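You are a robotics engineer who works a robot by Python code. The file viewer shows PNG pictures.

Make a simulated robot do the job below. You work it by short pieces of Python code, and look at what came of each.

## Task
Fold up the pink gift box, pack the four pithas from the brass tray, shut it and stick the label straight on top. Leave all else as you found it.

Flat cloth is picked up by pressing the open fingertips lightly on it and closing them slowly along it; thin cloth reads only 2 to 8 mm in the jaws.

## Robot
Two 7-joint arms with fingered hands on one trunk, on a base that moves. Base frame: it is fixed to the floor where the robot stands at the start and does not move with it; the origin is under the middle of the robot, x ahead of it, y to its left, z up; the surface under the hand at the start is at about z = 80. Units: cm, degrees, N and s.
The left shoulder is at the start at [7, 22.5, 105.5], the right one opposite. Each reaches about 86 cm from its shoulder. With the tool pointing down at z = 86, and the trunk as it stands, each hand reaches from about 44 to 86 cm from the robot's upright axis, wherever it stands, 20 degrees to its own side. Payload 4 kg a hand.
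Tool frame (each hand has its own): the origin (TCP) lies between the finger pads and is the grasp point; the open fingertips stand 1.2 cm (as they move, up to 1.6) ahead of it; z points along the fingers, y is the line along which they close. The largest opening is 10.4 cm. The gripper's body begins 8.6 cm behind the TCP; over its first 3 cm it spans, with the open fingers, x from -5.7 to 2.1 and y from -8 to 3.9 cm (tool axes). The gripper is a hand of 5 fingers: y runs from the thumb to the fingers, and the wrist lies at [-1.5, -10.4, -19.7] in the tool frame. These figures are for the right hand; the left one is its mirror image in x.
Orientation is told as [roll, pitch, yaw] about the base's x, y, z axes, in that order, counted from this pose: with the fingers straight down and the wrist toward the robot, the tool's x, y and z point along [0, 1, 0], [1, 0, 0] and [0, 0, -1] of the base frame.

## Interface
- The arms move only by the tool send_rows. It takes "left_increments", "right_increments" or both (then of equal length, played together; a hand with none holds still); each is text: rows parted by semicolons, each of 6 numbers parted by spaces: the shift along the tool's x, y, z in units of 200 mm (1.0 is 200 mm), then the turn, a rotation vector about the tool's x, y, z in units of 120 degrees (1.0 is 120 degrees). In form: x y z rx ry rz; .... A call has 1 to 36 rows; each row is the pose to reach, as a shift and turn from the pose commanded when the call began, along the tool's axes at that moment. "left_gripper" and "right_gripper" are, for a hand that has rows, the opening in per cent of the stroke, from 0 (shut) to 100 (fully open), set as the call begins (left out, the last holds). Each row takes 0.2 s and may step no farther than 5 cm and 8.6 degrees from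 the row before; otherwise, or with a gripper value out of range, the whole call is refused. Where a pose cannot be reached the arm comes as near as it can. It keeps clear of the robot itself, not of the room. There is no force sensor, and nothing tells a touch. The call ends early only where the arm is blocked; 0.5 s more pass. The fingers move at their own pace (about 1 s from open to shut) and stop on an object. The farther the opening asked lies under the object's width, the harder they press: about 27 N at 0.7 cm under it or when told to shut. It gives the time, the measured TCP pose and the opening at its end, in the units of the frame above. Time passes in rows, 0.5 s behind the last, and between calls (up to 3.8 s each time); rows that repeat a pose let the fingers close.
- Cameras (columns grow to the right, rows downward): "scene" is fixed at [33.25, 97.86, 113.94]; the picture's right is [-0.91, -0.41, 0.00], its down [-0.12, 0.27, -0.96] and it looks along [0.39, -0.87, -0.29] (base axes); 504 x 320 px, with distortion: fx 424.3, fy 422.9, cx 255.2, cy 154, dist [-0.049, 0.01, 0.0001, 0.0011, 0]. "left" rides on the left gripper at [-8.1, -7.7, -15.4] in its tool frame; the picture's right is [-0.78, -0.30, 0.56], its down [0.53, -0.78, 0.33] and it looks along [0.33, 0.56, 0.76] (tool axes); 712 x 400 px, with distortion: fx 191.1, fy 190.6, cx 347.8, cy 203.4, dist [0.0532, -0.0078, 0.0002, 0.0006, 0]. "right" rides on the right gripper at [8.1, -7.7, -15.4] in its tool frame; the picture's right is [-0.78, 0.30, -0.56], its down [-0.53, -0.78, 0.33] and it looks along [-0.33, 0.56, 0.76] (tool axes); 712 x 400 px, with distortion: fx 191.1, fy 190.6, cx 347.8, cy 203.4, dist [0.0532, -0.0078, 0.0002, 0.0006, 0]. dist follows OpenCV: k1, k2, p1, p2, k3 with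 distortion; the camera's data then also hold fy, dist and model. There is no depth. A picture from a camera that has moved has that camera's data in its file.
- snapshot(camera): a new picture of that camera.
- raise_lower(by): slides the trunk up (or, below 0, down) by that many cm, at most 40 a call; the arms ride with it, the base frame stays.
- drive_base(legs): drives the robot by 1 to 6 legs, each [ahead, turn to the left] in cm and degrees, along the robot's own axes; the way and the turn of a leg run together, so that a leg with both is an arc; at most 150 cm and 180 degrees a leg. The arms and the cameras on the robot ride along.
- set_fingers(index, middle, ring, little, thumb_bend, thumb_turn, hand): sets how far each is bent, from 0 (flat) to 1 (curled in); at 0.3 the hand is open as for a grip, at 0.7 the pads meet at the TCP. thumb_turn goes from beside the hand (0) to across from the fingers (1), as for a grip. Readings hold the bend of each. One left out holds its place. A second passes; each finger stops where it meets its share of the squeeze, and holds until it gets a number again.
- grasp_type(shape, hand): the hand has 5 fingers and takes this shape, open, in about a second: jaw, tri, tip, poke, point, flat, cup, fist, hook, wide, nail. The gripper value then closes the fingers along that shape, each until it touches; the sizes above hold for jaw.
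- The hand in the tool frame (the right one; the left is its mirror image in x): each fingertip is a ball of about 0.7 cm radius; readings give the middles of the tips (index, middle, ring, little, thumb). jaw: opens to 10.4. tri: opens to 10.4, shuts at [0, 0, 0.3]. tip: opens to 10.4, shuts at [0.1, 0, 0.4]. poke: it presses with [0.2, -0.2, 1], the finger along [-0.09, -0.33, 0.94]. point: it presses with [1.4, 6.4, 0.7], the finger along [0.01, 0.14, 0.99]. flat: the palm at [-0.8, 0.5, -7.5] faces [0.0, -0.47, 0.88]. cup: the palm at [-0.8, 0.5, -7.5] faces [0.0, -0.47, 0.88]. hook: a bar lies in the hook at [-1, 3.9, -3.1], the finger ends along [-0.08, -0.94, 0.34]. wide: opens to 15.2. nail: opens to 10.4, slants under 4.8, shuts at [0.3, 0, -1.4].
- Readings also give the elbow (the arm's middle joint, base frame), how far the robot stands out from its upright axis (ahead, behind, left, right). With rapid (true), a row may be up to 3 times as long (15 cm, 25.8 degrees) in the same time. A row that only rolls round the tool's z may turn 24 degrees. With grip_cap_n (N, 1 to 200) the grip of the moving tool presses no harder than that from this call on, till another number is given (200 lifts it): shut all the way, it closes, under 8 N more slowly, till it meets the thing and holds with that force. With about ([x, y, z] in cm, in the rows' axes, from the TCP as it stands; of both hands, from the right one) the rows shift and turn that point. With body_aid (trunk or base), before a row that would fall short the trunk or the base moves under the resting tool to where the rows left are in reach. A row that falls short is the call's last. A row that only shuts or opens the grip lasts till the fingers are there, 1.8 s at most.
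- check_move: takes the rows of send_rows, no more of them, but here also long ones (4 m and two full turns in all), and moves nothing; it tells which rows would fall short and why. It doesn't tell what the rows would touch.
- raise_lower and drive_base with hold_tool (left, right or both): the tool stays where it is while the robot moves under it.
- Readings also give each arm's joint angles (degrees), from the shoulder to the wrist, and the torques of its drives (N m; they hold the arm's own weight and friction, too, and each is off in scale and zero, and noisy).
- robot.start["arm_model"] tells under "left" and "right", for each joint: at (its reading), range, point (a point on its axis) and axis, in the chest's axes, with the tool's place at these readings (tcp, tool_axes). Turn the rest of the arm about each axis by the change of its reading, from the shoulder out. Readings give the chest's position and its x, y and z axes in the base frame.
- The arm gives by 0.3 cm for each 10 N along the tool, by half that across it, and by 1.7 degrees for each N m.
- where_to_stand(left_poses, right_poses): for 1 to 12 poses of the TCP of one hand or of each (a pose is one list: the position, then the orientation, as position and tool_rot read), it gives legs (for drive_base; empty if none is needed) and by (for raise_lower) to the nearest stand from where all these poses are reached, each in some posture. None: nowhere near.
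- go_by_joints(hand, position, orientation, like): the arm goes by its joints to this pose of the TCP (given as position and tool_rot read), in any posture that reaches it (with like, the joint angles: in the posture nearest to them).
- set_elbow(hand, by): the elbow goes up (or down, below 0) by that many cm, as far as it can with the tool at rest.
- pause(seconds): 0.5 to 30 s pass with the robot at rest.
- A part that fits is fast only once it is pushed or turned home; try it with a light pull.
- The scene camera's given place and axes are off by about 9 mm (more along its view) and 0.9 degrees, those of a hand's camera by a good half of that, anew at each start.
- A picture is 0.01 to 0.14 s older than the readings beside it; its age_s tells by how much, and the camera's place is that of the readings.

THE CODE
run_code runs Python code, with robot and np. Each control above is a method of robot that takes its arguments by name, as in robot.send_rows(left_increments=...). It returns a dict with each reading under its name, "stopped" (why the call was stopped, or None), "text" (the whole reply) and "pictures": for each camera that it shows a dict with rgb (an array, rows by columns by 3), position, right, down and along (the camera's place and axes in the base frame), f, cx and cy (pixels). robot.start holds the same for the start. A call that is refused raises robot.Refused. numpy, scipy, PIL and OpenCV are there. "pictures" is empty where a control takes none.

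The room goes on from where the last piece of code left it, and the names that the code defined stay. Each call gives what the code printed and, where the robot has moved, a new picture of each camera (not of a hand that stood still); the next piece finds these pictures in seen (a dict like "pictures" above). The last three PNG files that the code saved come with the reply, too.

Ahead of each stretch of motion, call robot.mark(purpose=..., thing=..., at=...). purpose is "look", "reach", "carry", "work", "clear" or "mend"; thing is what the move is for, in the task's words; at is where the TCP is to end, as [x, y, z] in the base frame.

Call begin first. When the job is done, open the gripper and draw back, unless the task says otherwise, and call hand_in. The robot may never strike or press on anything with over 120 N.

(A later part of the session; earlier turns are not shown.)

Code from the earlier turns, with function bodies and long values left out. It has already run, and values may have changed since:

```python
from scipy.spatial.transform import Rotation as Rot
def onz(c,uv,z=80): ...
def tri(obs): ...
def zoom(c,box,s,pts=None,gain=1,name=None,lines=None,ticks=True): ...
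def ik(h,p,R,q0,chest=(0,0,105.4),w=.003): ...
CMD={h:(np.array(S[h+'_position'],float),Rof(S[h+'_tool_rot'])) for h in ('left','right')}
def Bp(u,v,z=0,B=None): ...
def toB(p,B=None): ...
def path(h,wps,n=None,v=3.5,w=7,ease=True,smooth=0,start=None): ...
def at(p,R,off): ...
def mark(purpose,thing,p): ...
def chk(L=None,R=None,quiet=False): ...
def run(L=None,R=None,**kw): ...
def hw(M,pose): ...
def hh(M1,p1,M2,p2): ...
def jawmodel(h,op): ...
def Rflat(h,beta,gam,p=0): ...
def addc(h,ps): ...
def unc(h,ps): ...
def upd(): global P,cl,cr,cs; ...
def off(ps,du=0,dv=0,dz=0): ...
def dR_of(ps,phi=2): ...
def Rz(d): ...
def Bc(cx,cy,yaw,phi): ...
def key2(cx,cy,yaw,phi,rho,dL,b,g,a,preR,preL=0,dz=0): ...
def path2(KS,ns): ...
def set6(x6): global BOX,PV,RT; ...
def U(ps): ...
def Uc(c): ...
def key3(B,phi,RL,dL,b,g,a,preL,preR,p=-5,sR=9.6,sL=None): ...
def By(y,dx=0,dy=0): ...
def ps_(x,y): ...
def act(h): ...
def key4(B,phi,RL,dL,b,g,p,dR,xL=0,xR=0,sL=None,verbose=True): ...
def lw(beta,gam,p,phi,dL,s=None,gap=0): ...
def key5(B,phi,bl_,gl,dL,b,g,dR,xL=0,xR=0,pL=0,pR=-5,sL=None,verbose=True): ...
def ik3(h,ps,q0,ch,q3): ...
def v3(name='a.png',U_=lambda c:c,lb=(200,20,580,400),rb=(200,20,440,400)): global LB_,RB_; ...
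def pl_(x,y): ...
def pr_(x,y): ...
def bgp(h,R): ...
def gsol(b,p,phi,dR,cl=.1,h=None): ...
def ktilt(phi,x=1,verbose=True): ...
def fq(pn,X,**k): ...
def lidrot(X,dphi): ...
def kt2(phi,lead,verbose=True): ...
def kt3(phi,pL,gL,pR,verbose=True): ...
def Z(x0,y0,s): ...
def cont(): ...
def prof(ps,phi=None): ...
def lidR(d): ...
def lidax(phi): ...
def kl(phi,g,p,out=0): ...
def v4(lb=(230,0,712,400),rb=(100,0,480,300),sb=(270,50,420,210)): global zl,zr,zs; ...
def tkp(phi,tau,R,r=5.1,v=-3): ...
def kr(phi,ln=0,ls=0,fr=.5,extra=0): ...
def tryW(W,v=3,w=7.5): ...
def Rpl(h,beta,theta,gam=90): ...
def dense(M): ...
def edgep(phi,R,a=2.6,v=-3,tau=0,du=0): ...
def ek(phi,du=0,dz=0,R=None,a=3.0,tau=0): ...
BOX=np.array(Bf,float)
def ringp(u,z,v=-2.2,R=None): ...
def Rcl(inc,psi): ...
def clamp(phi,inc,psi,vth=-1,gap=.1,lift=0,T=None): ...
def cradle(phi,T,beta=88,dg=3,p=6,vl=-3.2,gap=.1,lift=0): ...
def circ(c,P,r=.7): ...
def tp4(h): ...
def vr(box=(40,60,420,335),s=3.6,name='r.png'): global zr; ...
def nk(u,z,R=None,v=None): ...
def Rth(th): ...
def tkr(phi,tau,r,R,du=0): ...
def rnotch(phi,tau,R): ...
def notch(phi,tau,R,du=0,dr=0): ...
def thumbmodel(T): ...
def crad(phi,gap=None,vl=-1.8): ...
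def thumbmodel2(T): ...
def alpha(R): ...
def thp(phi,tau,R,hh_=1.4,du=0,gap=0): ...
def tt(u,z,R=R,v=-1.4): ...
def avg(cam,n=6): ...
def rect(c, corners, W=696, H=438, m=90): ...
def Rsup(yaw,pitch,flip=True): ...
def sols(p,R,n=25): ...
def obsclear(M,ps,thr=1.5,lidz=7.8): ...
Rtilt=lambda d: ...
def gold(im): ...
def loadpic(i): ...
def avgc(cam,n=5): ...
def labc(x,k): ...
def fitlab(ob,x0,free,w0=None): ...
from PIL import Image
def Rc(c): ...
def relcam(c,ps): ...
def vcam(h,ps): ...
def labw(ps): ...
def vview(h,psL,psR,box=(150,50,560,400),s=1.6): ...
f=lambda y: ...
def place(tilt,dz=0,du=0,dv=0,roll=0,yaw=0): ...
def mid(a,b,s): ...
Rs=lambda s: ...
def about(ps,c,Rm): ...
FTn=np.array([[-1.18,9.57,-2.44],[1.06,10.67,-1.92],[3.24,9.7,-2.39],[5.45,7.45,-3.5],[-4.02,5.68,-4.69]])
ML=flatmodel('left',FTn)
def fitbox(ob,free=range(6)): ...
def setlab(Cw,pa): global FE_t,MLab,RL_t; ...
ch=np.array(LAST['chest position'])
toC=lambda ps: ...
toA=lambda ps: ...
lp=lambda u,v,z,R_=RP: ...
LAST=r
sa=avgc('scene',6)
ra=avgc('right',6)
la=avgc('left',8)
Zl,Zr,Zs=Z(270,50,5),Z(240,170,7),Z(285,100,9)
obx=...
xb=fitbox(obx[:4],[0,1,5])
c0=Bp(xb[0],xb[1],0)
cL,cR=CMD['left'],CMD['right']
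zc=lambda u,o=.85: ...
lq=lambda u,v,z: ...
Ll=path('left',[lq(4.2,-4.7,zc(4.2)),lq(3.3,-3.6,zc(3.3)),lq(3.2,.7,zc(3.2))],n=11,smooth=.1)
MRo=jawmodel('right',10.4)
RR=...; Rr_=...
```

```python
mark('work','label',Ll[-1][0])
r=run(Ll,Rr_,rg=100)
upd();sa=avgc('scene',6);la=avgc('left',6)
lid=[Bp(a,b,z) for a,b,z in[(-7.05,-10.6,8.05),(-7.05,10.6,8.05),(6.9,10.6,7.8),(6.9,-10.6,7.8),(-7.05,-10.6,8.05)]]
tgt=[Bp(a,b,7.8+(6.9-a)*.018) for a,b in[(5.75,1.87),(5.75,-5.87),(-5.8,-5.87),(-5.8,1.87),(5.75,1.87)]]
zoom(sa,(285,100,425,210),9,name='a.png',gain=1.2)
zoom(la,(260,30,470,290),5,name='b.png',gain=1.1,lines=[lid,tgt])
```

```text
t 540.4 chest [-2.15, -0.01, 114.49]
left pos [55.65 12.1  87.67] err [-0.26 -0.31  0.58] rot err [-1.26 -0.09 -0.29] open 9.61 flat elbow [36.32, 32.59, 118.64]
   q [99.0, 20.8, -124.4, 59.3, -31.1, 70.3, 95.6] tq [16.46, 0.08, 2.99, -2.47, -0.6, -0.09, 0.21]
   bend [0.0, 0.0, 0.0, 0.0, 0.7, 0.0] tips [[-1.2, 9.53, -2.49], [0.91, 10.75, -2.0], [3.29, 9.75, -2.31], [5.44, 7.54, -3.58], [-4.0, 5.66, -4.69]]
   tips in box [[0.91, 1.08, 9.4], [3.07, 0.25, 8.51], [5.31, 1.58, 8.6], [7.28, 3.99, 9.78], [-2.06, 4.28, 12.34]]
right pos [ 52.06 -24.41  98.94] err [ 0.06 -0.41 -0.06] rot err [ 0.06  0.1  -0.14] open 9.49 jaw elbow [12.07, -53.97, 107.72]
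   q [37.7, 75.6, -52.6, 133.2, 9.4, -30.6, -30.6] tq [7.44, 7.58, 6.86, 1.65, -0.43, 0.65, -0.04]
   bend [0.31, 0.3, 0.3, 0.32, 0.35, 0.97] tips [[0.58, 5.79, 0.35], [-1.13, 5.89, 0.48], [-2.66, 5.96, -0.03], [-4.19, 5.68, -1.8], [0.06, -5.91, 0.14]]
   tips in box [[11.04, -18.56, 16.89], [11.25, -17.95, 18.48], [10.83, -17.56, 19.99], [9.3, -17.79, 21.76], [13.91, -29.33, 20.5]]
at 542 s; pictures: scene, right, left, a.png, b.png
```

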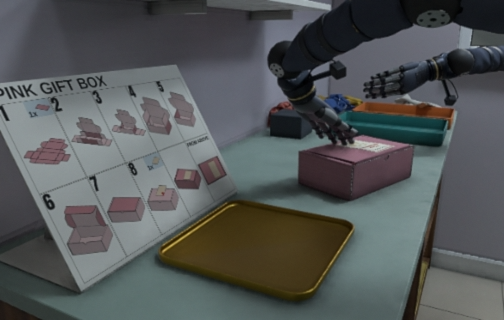

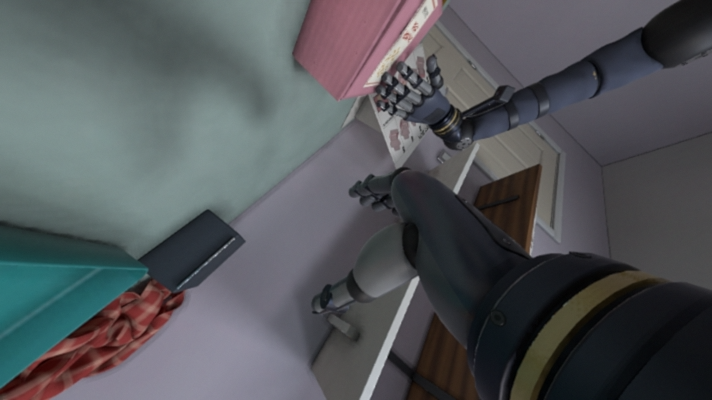

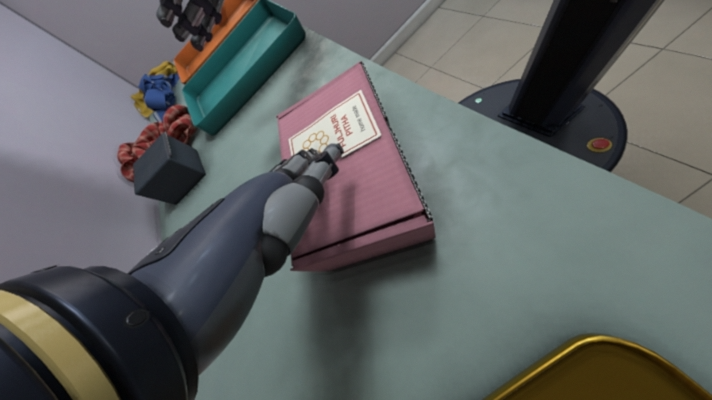

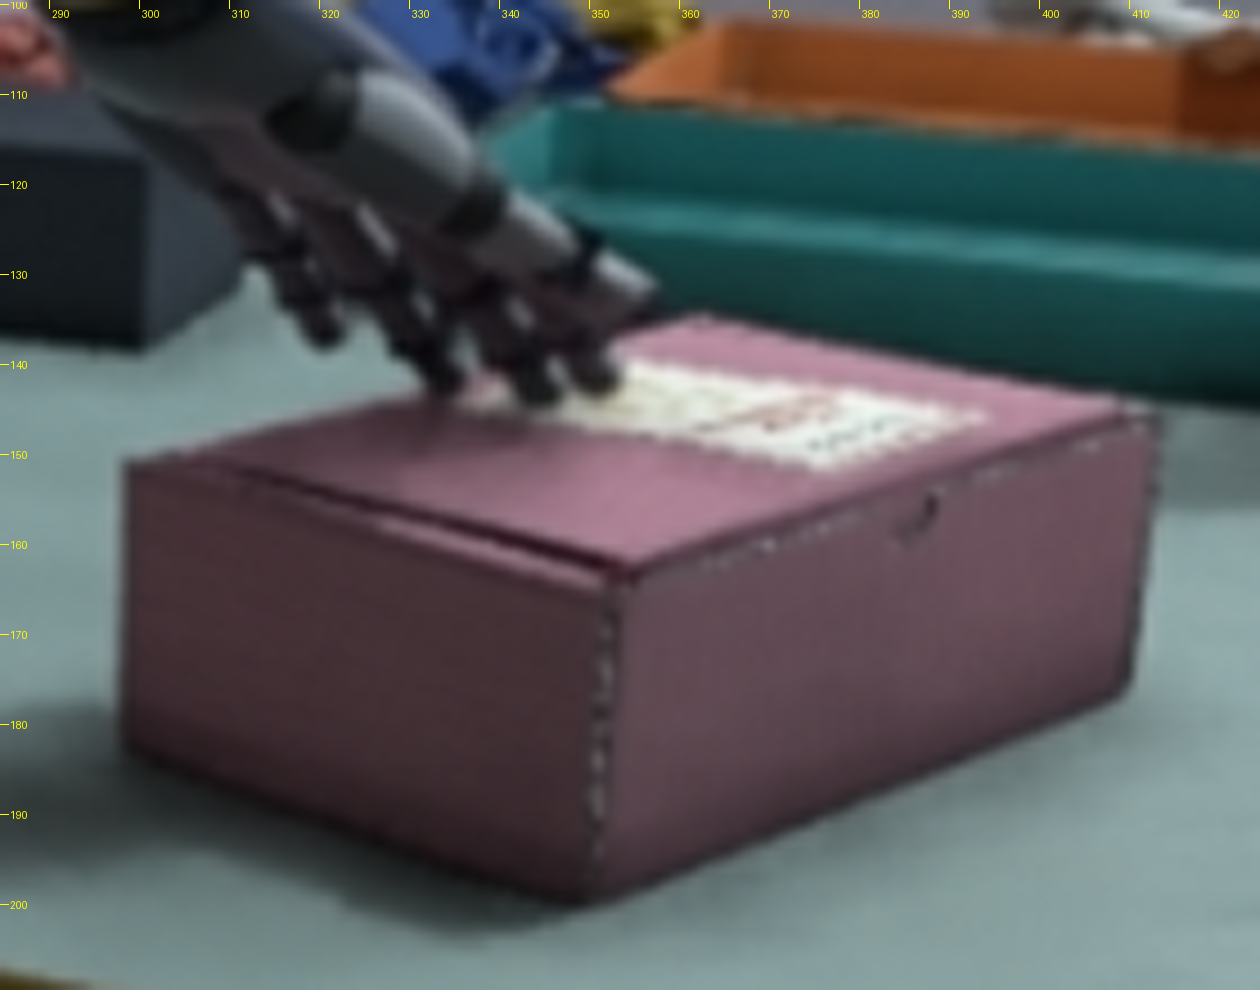

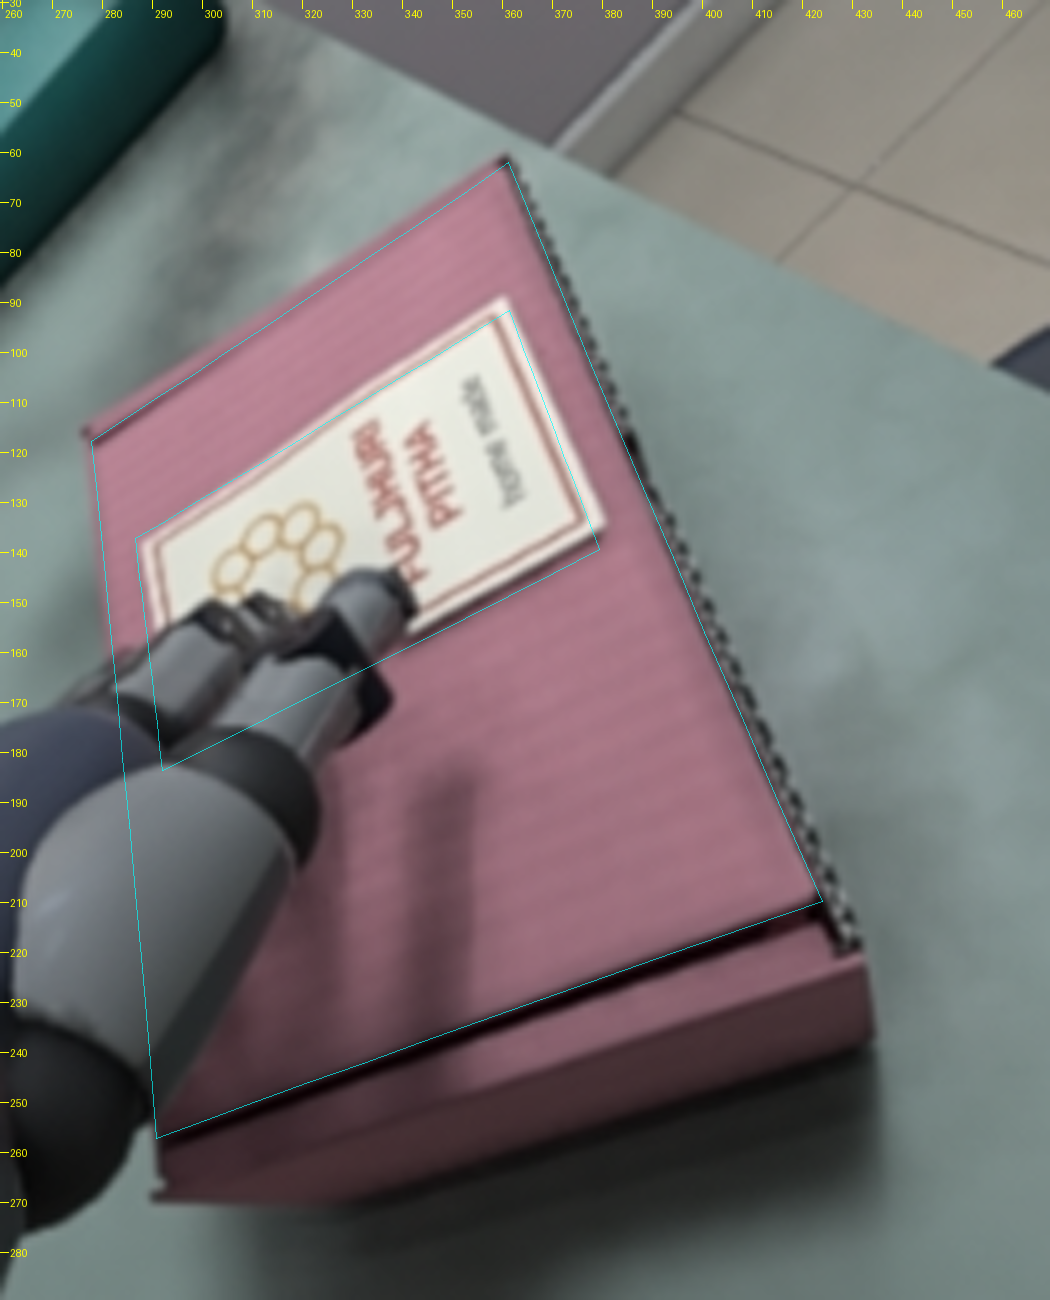

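```python
def lane(u,v1):
    z=zc(u)
    return [(u+.3,-4.6,9.5),(u,-5.1,8.6),(u,-5.1,z),(u,-4.7,z),(u,-3.5,z),(u,-2.1,z),(u,-.7,z),(u,.6,z),(u,v1,z),(u,v1+.05,z+.1)]
pts=[(3.1,.8,8.7),(2.3,-.3,9.9),(.9,-2.8,10.1)]+lane(-.7,1.3)+[(-.9,1.2,9.1),(-1.8,-.2,10.1),(-3.1,-2.8,10.2)]+lane(-4.6,1.4)[:-1]+[(-4.6,1.45,zc(-4.6))]
Ll=[lq(*p) for p in pts];print(len(Ll))
mark('work','label',Ll[-1][0])
r=run(Ll,None)
upd();sa=avgc('scene',6);la=avgc('left',6);ra=avgc('right',6)
zoom(sa,(285,100,425,210),9,name='a.png',gain=1.2)
zoom(la,(220,50,430,310),5,name='b.png',gain=1.1,lines=[lid,tgt])
zoom(ra,(280,0,480,130),6,name='c.png',gain=1.1)
```

```text
26
t 547.9 chest [-2.09, 0.0, 114.62]
left pos [48.91 15.93 87.82] err [-0.22 -0.4   0.59] rot err [-1.5  -0.23 -0.21] open 9.61 flat elbow [32.24, 39.93, 120.42]
   q [104.0, 34.9, -125.2, 82.6, -37.9, 62.6, 101.2] tq [13.49, -0.41, 3.04, -1.9, -0.94, 0.15, 0.21]
   bend [0.0, 0.0, 0.01, 0.0, 0.7, 0.0] tips [[-1.2, 9.53, -2.49], [1.09, 10.78, -2.07], [3.23, 9.6, -2.25], [5.44, 7.54, -3.58], [-4.0, 5.66, -4.69]]
   tips in box [[-6.81, 1.77, 9.58], [-4.45, 0.93, 8.75], [-2.49, 2.42, 8.76], [-0.44, 4.69, 9.98], [-9.79, 4.98, 12.5]]
at 550 s; pictures: scene, left, a.png, b.png, c.png
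```

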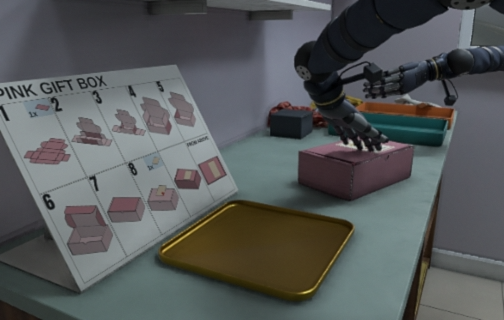

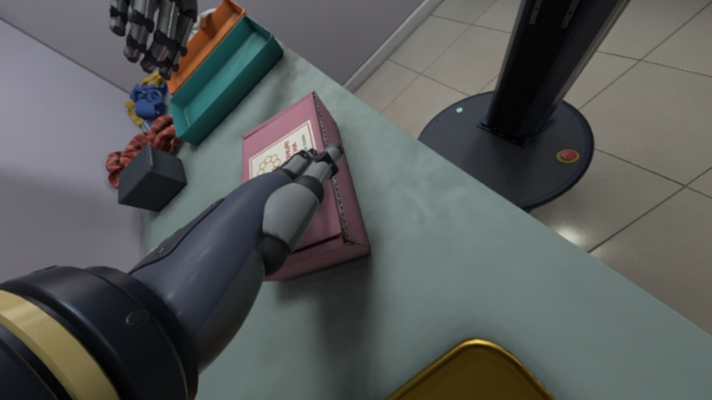

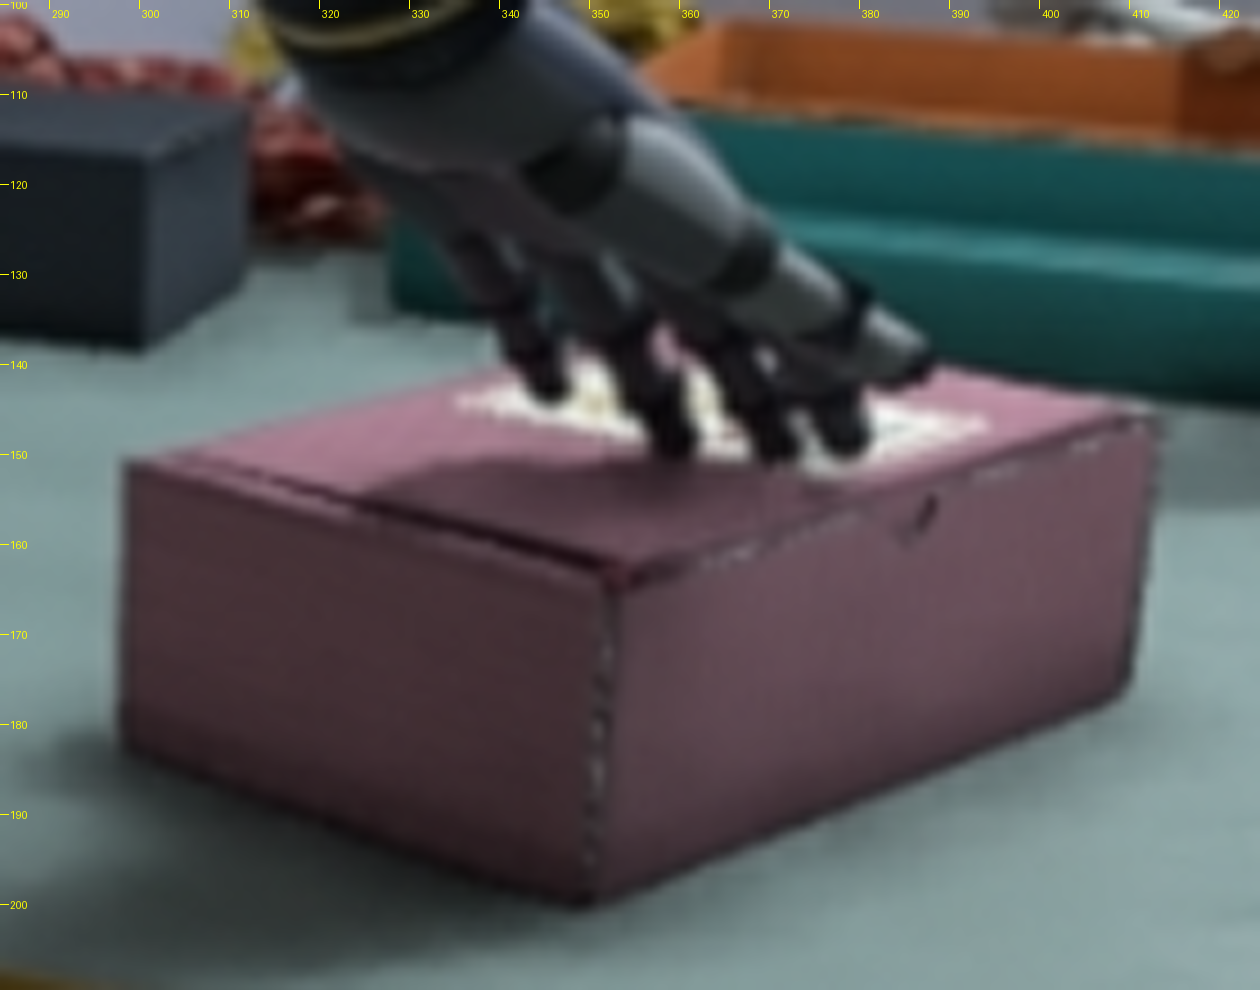

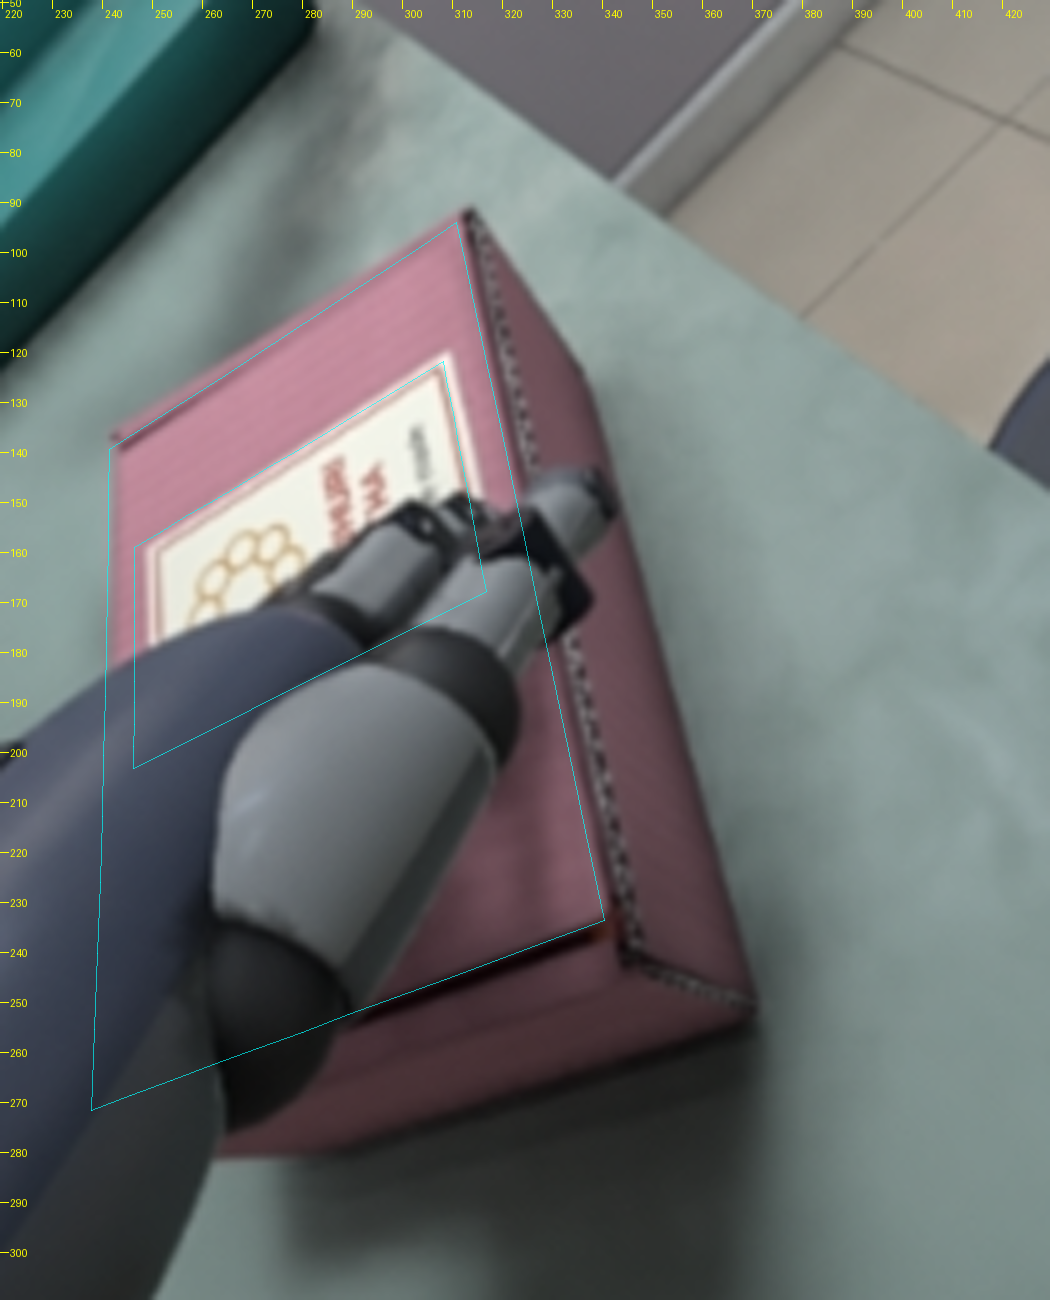

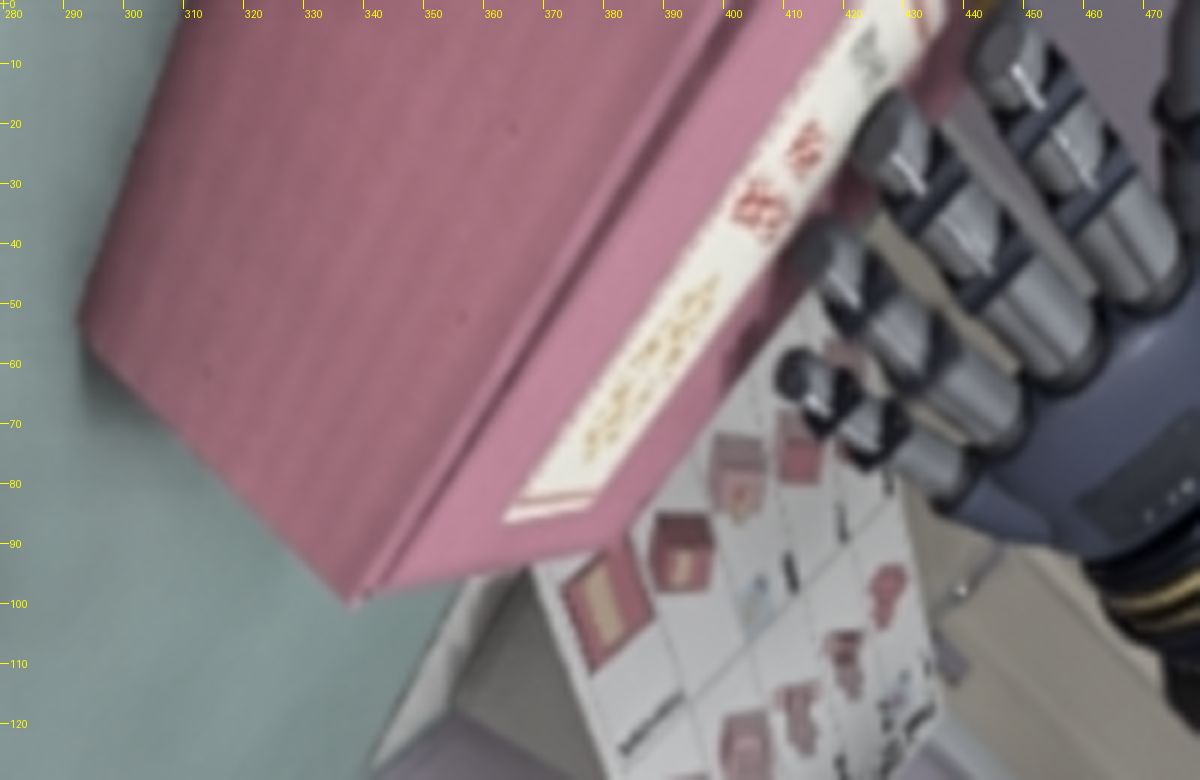

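```python
ims=[];far=(np.array([200.,0,0]),cR[1])
C_=[(80,80,35,(0,13,18)),(70,80,30,(2,14,18)),(60,80,28,(5,12,19)),(70,80,45,(0,14,19))]
for be,ga,p,b in C_:
    ps=at(Bp(*b),Rflat('left',be,ga,p),FTn[1]);c=vcam('left',ps)
    pts=np.c_[hw(ML,ps),ML['r']];pts=pts[(pts[:,:3]-c['position'])@c['along']>2]
    ims.append(np.array(zoom(c,(150,0,560,350),1.6,pts=pts,lines=[lid,tgt],ticks=False)))
    print(ps[0].round(1),toB(c['position']).round(1),obsclear(ML,ps,12),chk(path('left',[off(CMD['left'],dz=3),ps]),None,True))
Image.fromarray(np.vstack([np.hstack(ims[:2]),np.hstack(ims[2:])])).save('a.png')
```

```text
[56.7 25.1 97.5] [-11.1  26.8  34.4] {'shelf-wrist': 3.7, 'box-mid': 9.6} True
[57.1 25.  96.6] [-11.8  26.9  33. ] {'shelf-wrist': 4.6, 'box-mid': 9.8} True
[57.1 21.5 97.2] [-11.1  22.8  33.4] {'shelf-wrist': 6.3, 'box-mid': 10.5} True
[ 55.3  25.8 100.3] [-12.3  22.7  37.9] {'shelf-wrist': 6.8, 'box-mid': 10.7} True
at 553 s; pictures: scene, a.png
```

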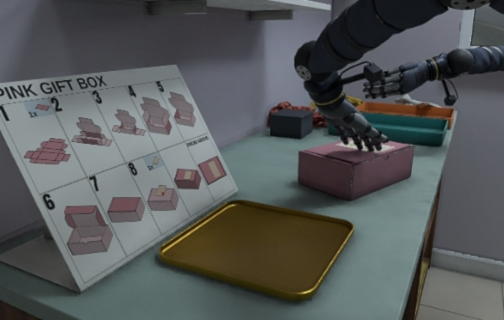

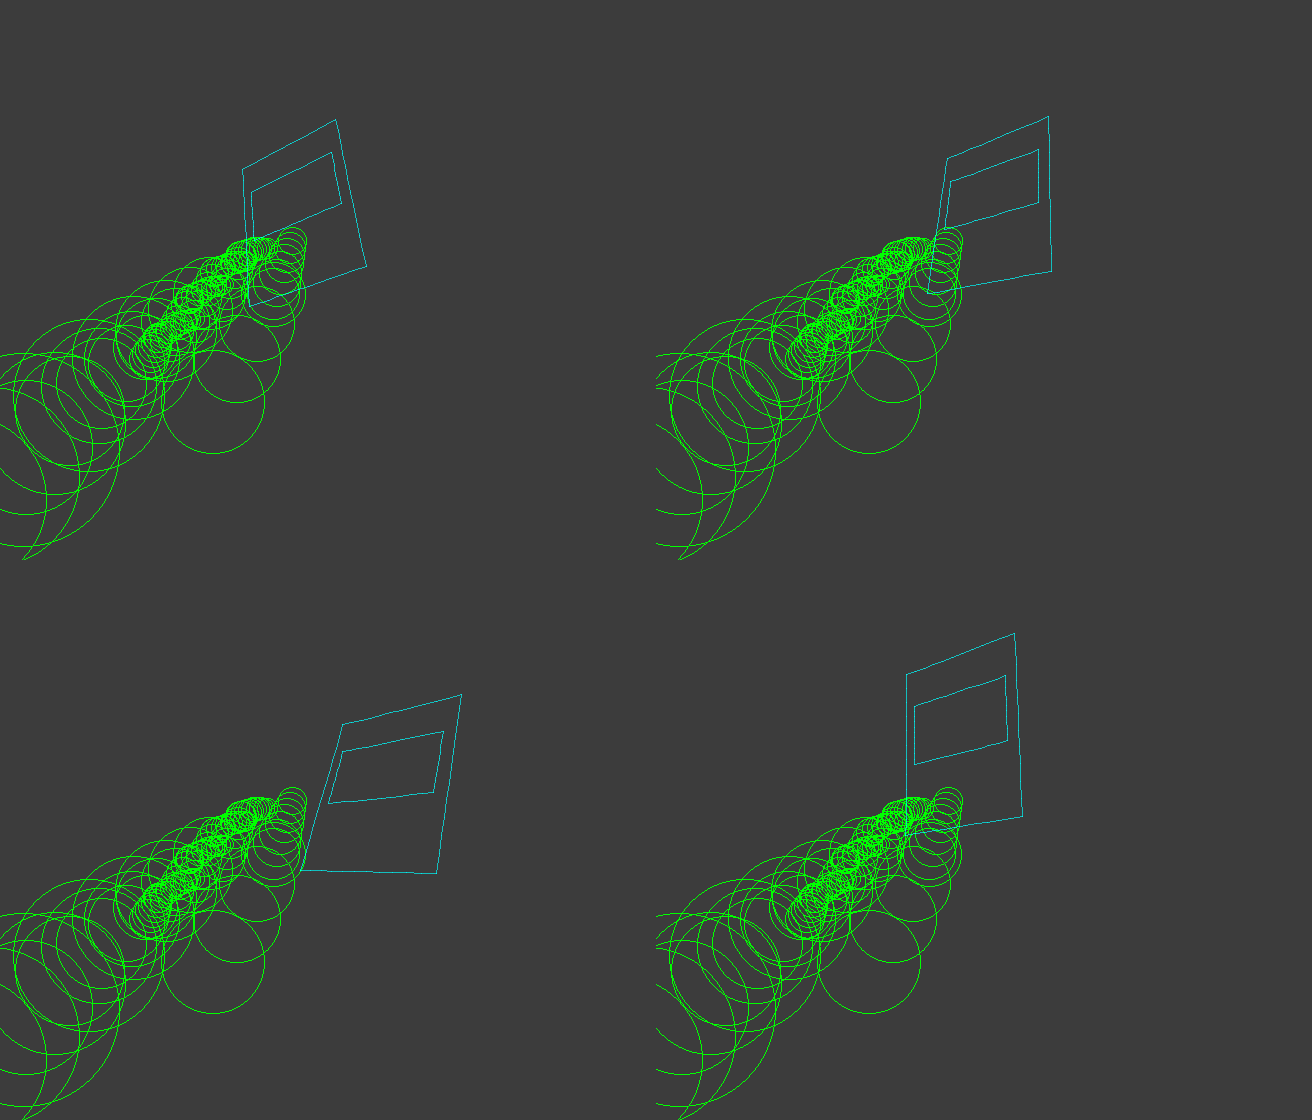

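```python
END=at(Bp(2.5,13,19.5),Rflat('left',62,80,38),FTn[1]);print(END[0],obsclear(ML,END,12))
Ll=path('left',[off(CMD['left'],dz=3),END],v=2.8,w=6,smooth=.5)
mark('clear','label',END[0])
r=run(Ll,None)
upd();sa=avgc('scene',10);la=avgc('left',10);ra=avgc('right',8)
zoom(sa,(285,110,425,210),9,name='a.png',gain=1.2)
zoom(la,(310,30,460,230),7,name='b.png',gain=1.1)
zoom(ra,(280,0,480,130),6,name='c.png',gain=1.1)
```

```text
[55.63 23.68 99.54] {'shelf-wrist': 7.2, 'box-mid': 11.1}
t 554.8 chest [-2.19, 0.05, 114.47]
left pos [55.48 23.74 99.76] err [-0.15  0.06  0.22] rot err [ 0.18 -0.36  0.26] open 9.61 flat elbow [29.63, 41.98, 124.9]
   q [115.4, 38.8, -124.4, 70.8, -38.0, 72.7, 119.2] tq [16.82, -4.01, 6.38, -1.82, 0.48, -0.26, 0.16]
   bend [0.0, 0.0, 0.0, 0.0, 0.7, 0.0] tips [[-1.2, 9.53, -2.49], [0.95, 10.6, -1.9], [3.28, 9.85, -2.37], [5.44, 7.54, -3.58], [-4.0, 5.66, -4.69]]
   tips in box [[0.03, 12.66, 20.75], [2.24, 13.02, 19.71], [3.84, 14.91, 20.0], [4.61, 17.94, 21.3], [-3.89, 14.11, 23.95]]
at 558 s; pictures: scene, left, a.png, b.png, c.png
```

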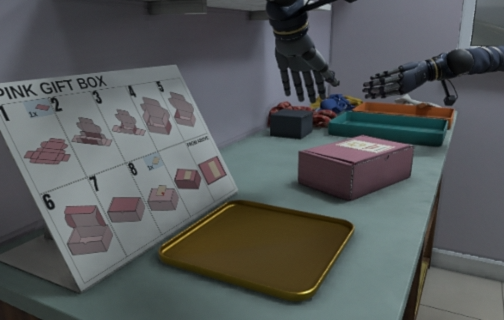

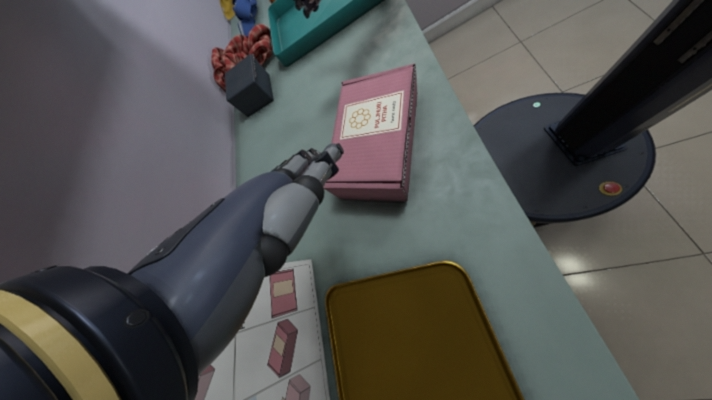

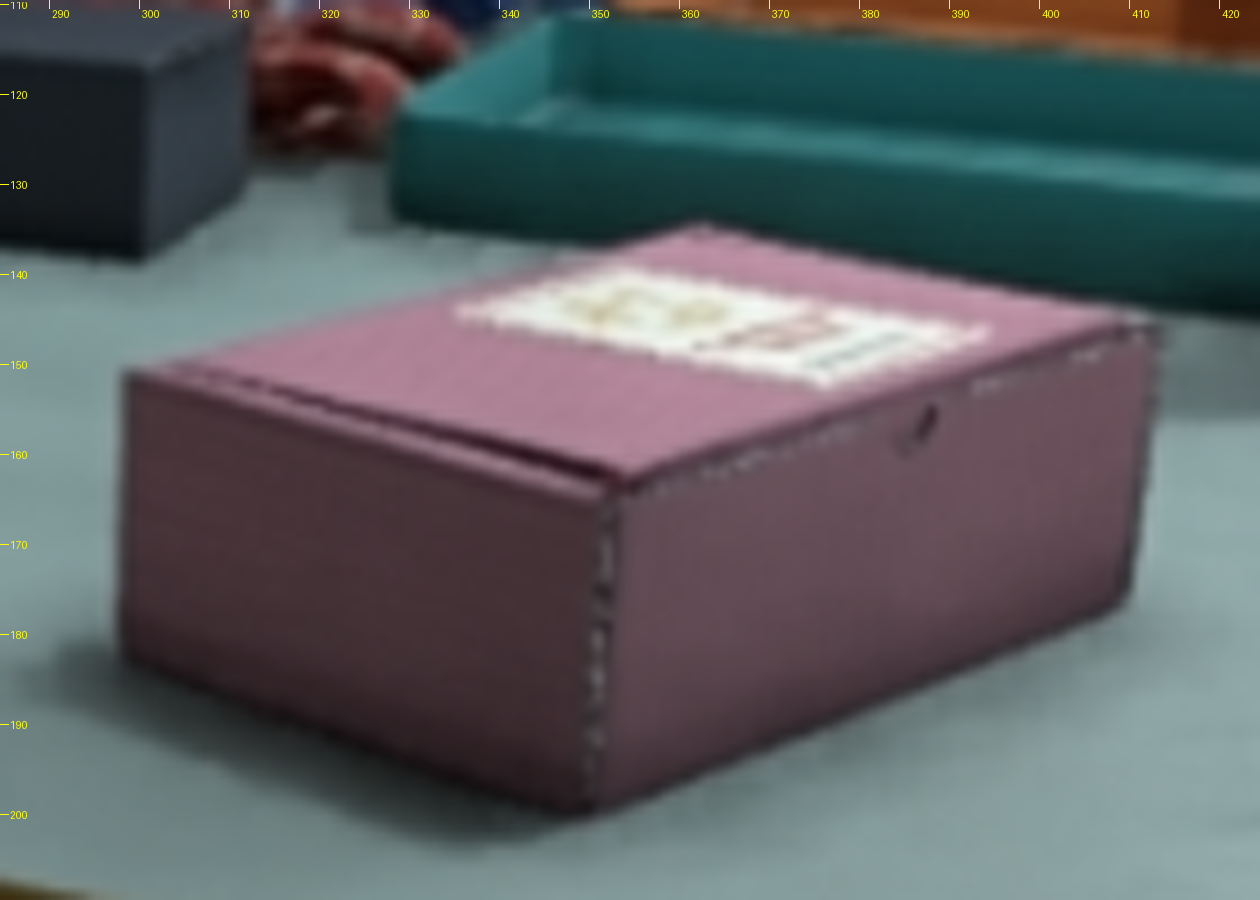

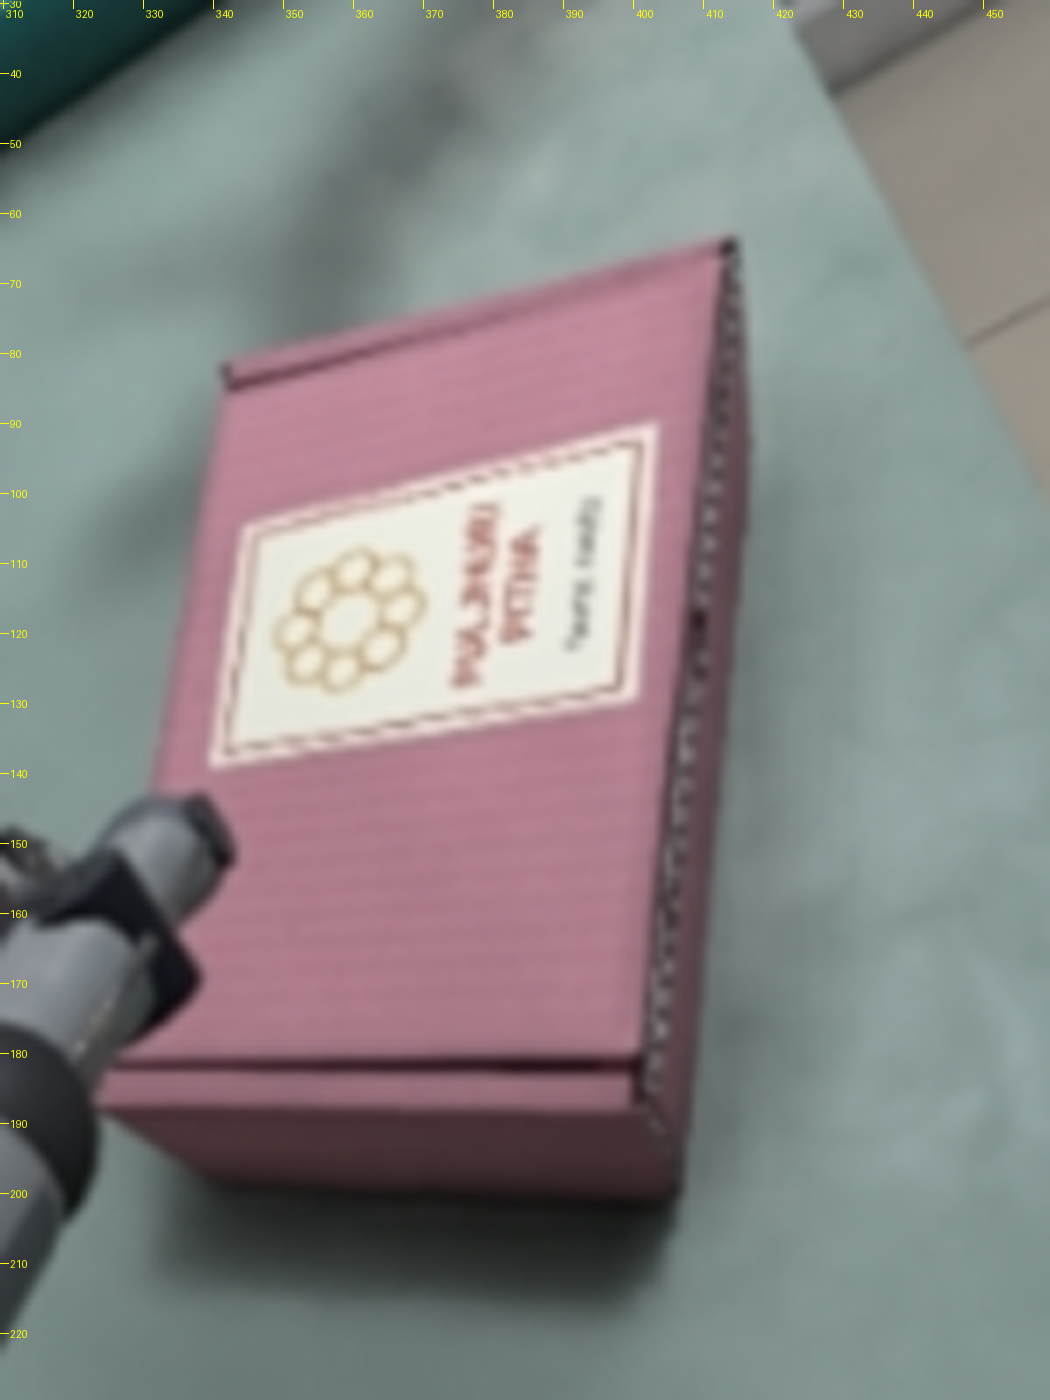

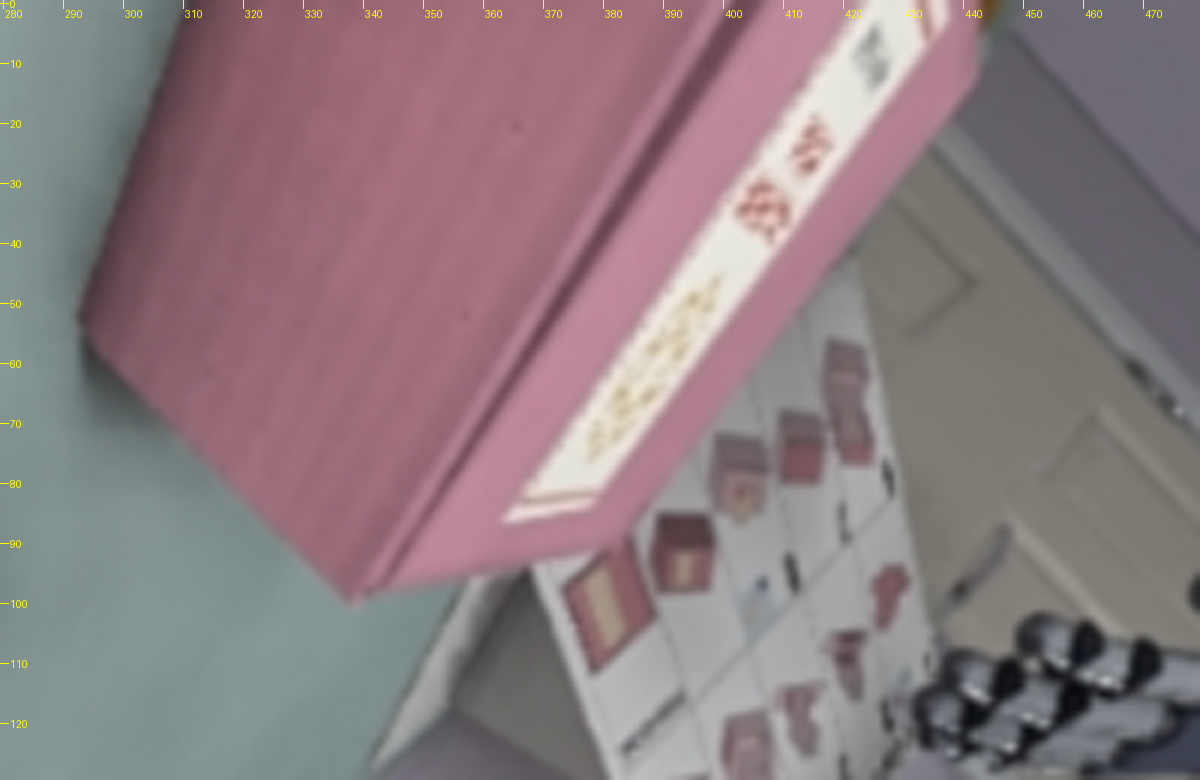

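```python
Zl=Z(310,30,7)
def onlid(p):
    z=7.95
    for _ in range(3):
        X=toB(onz(la,Zl(*p),79.92+z));z=7.82+(6.9-X[0])*.018
    return X
Lc4={k:onlid(p) for k,p in dict(fr=(241,526),nr=(660,420),nl=(637,700),fl=(208,770)).items()}
Ld={k:onlid(p) for k,p in dict(br=(232,394),fr=(720,258),fl=(636,1050),bl=(120,1058)).items()}
Bo_={k:toB(onz(la,Zl(*p),79.92+7.65)) for k,p in dict(br=(220,364),fr=(738,236),fl=(660,1112),bl=(90,1106)).items()}
for D in(Lc4,Ld,Bo_): print({k:v.round(2).tolist() for k,v in D.items()},np.mean(list(D.values()),0).round(2))
a=lambda p,q:np.degrees(np.arctan2(p[1]-q[1],p[0]-q[0]))
print('label long edges',a(Lc4['fr'],Lc4['nr']),a(Lc4['fl'],Lc4['nl']),'short',a(Lc4['fl'],Lc4['fr'])-90,a(Lc4['nl'],Lc4['nr'])-90)
print('box',a(Bo_['br'],Bo_['fr']),a(Bo_['bl'],Bo_['fl']),a(Bo_['bl'],Bo_['br'])-90,a(Bo_['fl'],Bo_['fr'])-90)
s0=robot.start['pictures']['scene']['rgb']
Image.fromarray(np.vstack([s0,sa['rgb'].astype(np.uint8)])).resize((1008,1280),Image.LANCZOS).save('a.png')
zoom(la,(255,255,335,400),7,name='b.png',gain=1.4)
```

```text
{'fr': [5.53, -5.53, 7.84], 'nr': [-6.0, -6.13, 8.05], 'nl': [-6.21, 1.63, 8.06], 'fl': [5.25, 2.19, 7.85]} [-0.36 -1.96  7.95]
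{'br': [6.6, -10.17, 7.83], 'fr': [-7.02, -10.52, 8.07], 'fl': [-7.02, 10.5, 8.07], 'bl': [6.43, 10.59, 7.83]} [-0.25  0.1   7.95]
{'br': [7.31, -11.54, 7.65], 'fr': [-7.33, -11.52, 7.65], 'fl': [-7.6, 11.81, 7.65], 'bl': [7.2, 11.9, 7.65]} [-0.1   0.16  7.65]
label long edges 2.985021081258432 2.8020447338920973 short 2.0912714987991166 1.5485780784244128
box -0.05716389940031611 0.3434483890310133 0.26799757435927063 0.6613819403615508
at 558 s; pictures: a.png, b.png
```

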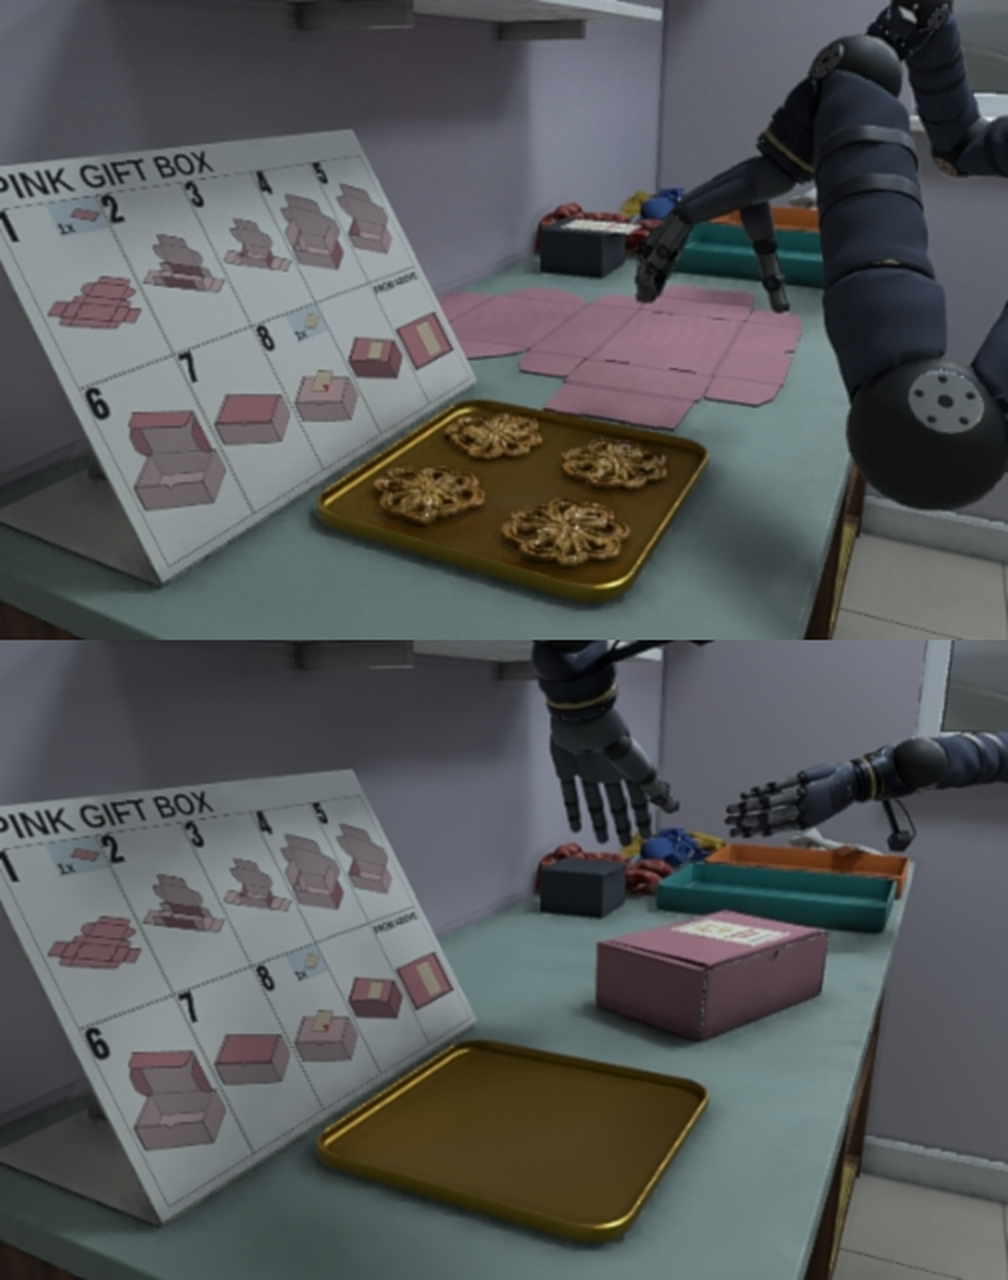

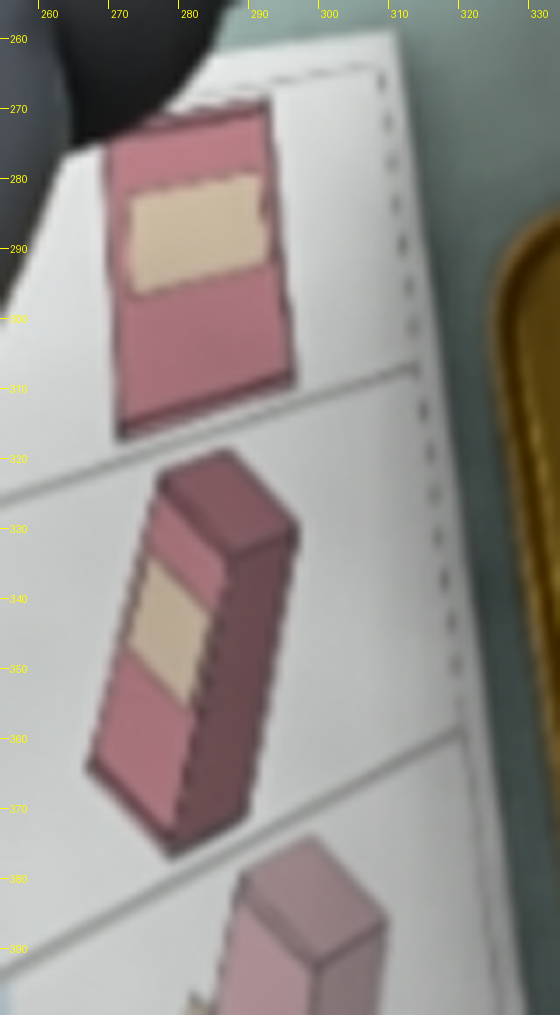

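Request:
hand_in()

```text
Handed in.
```

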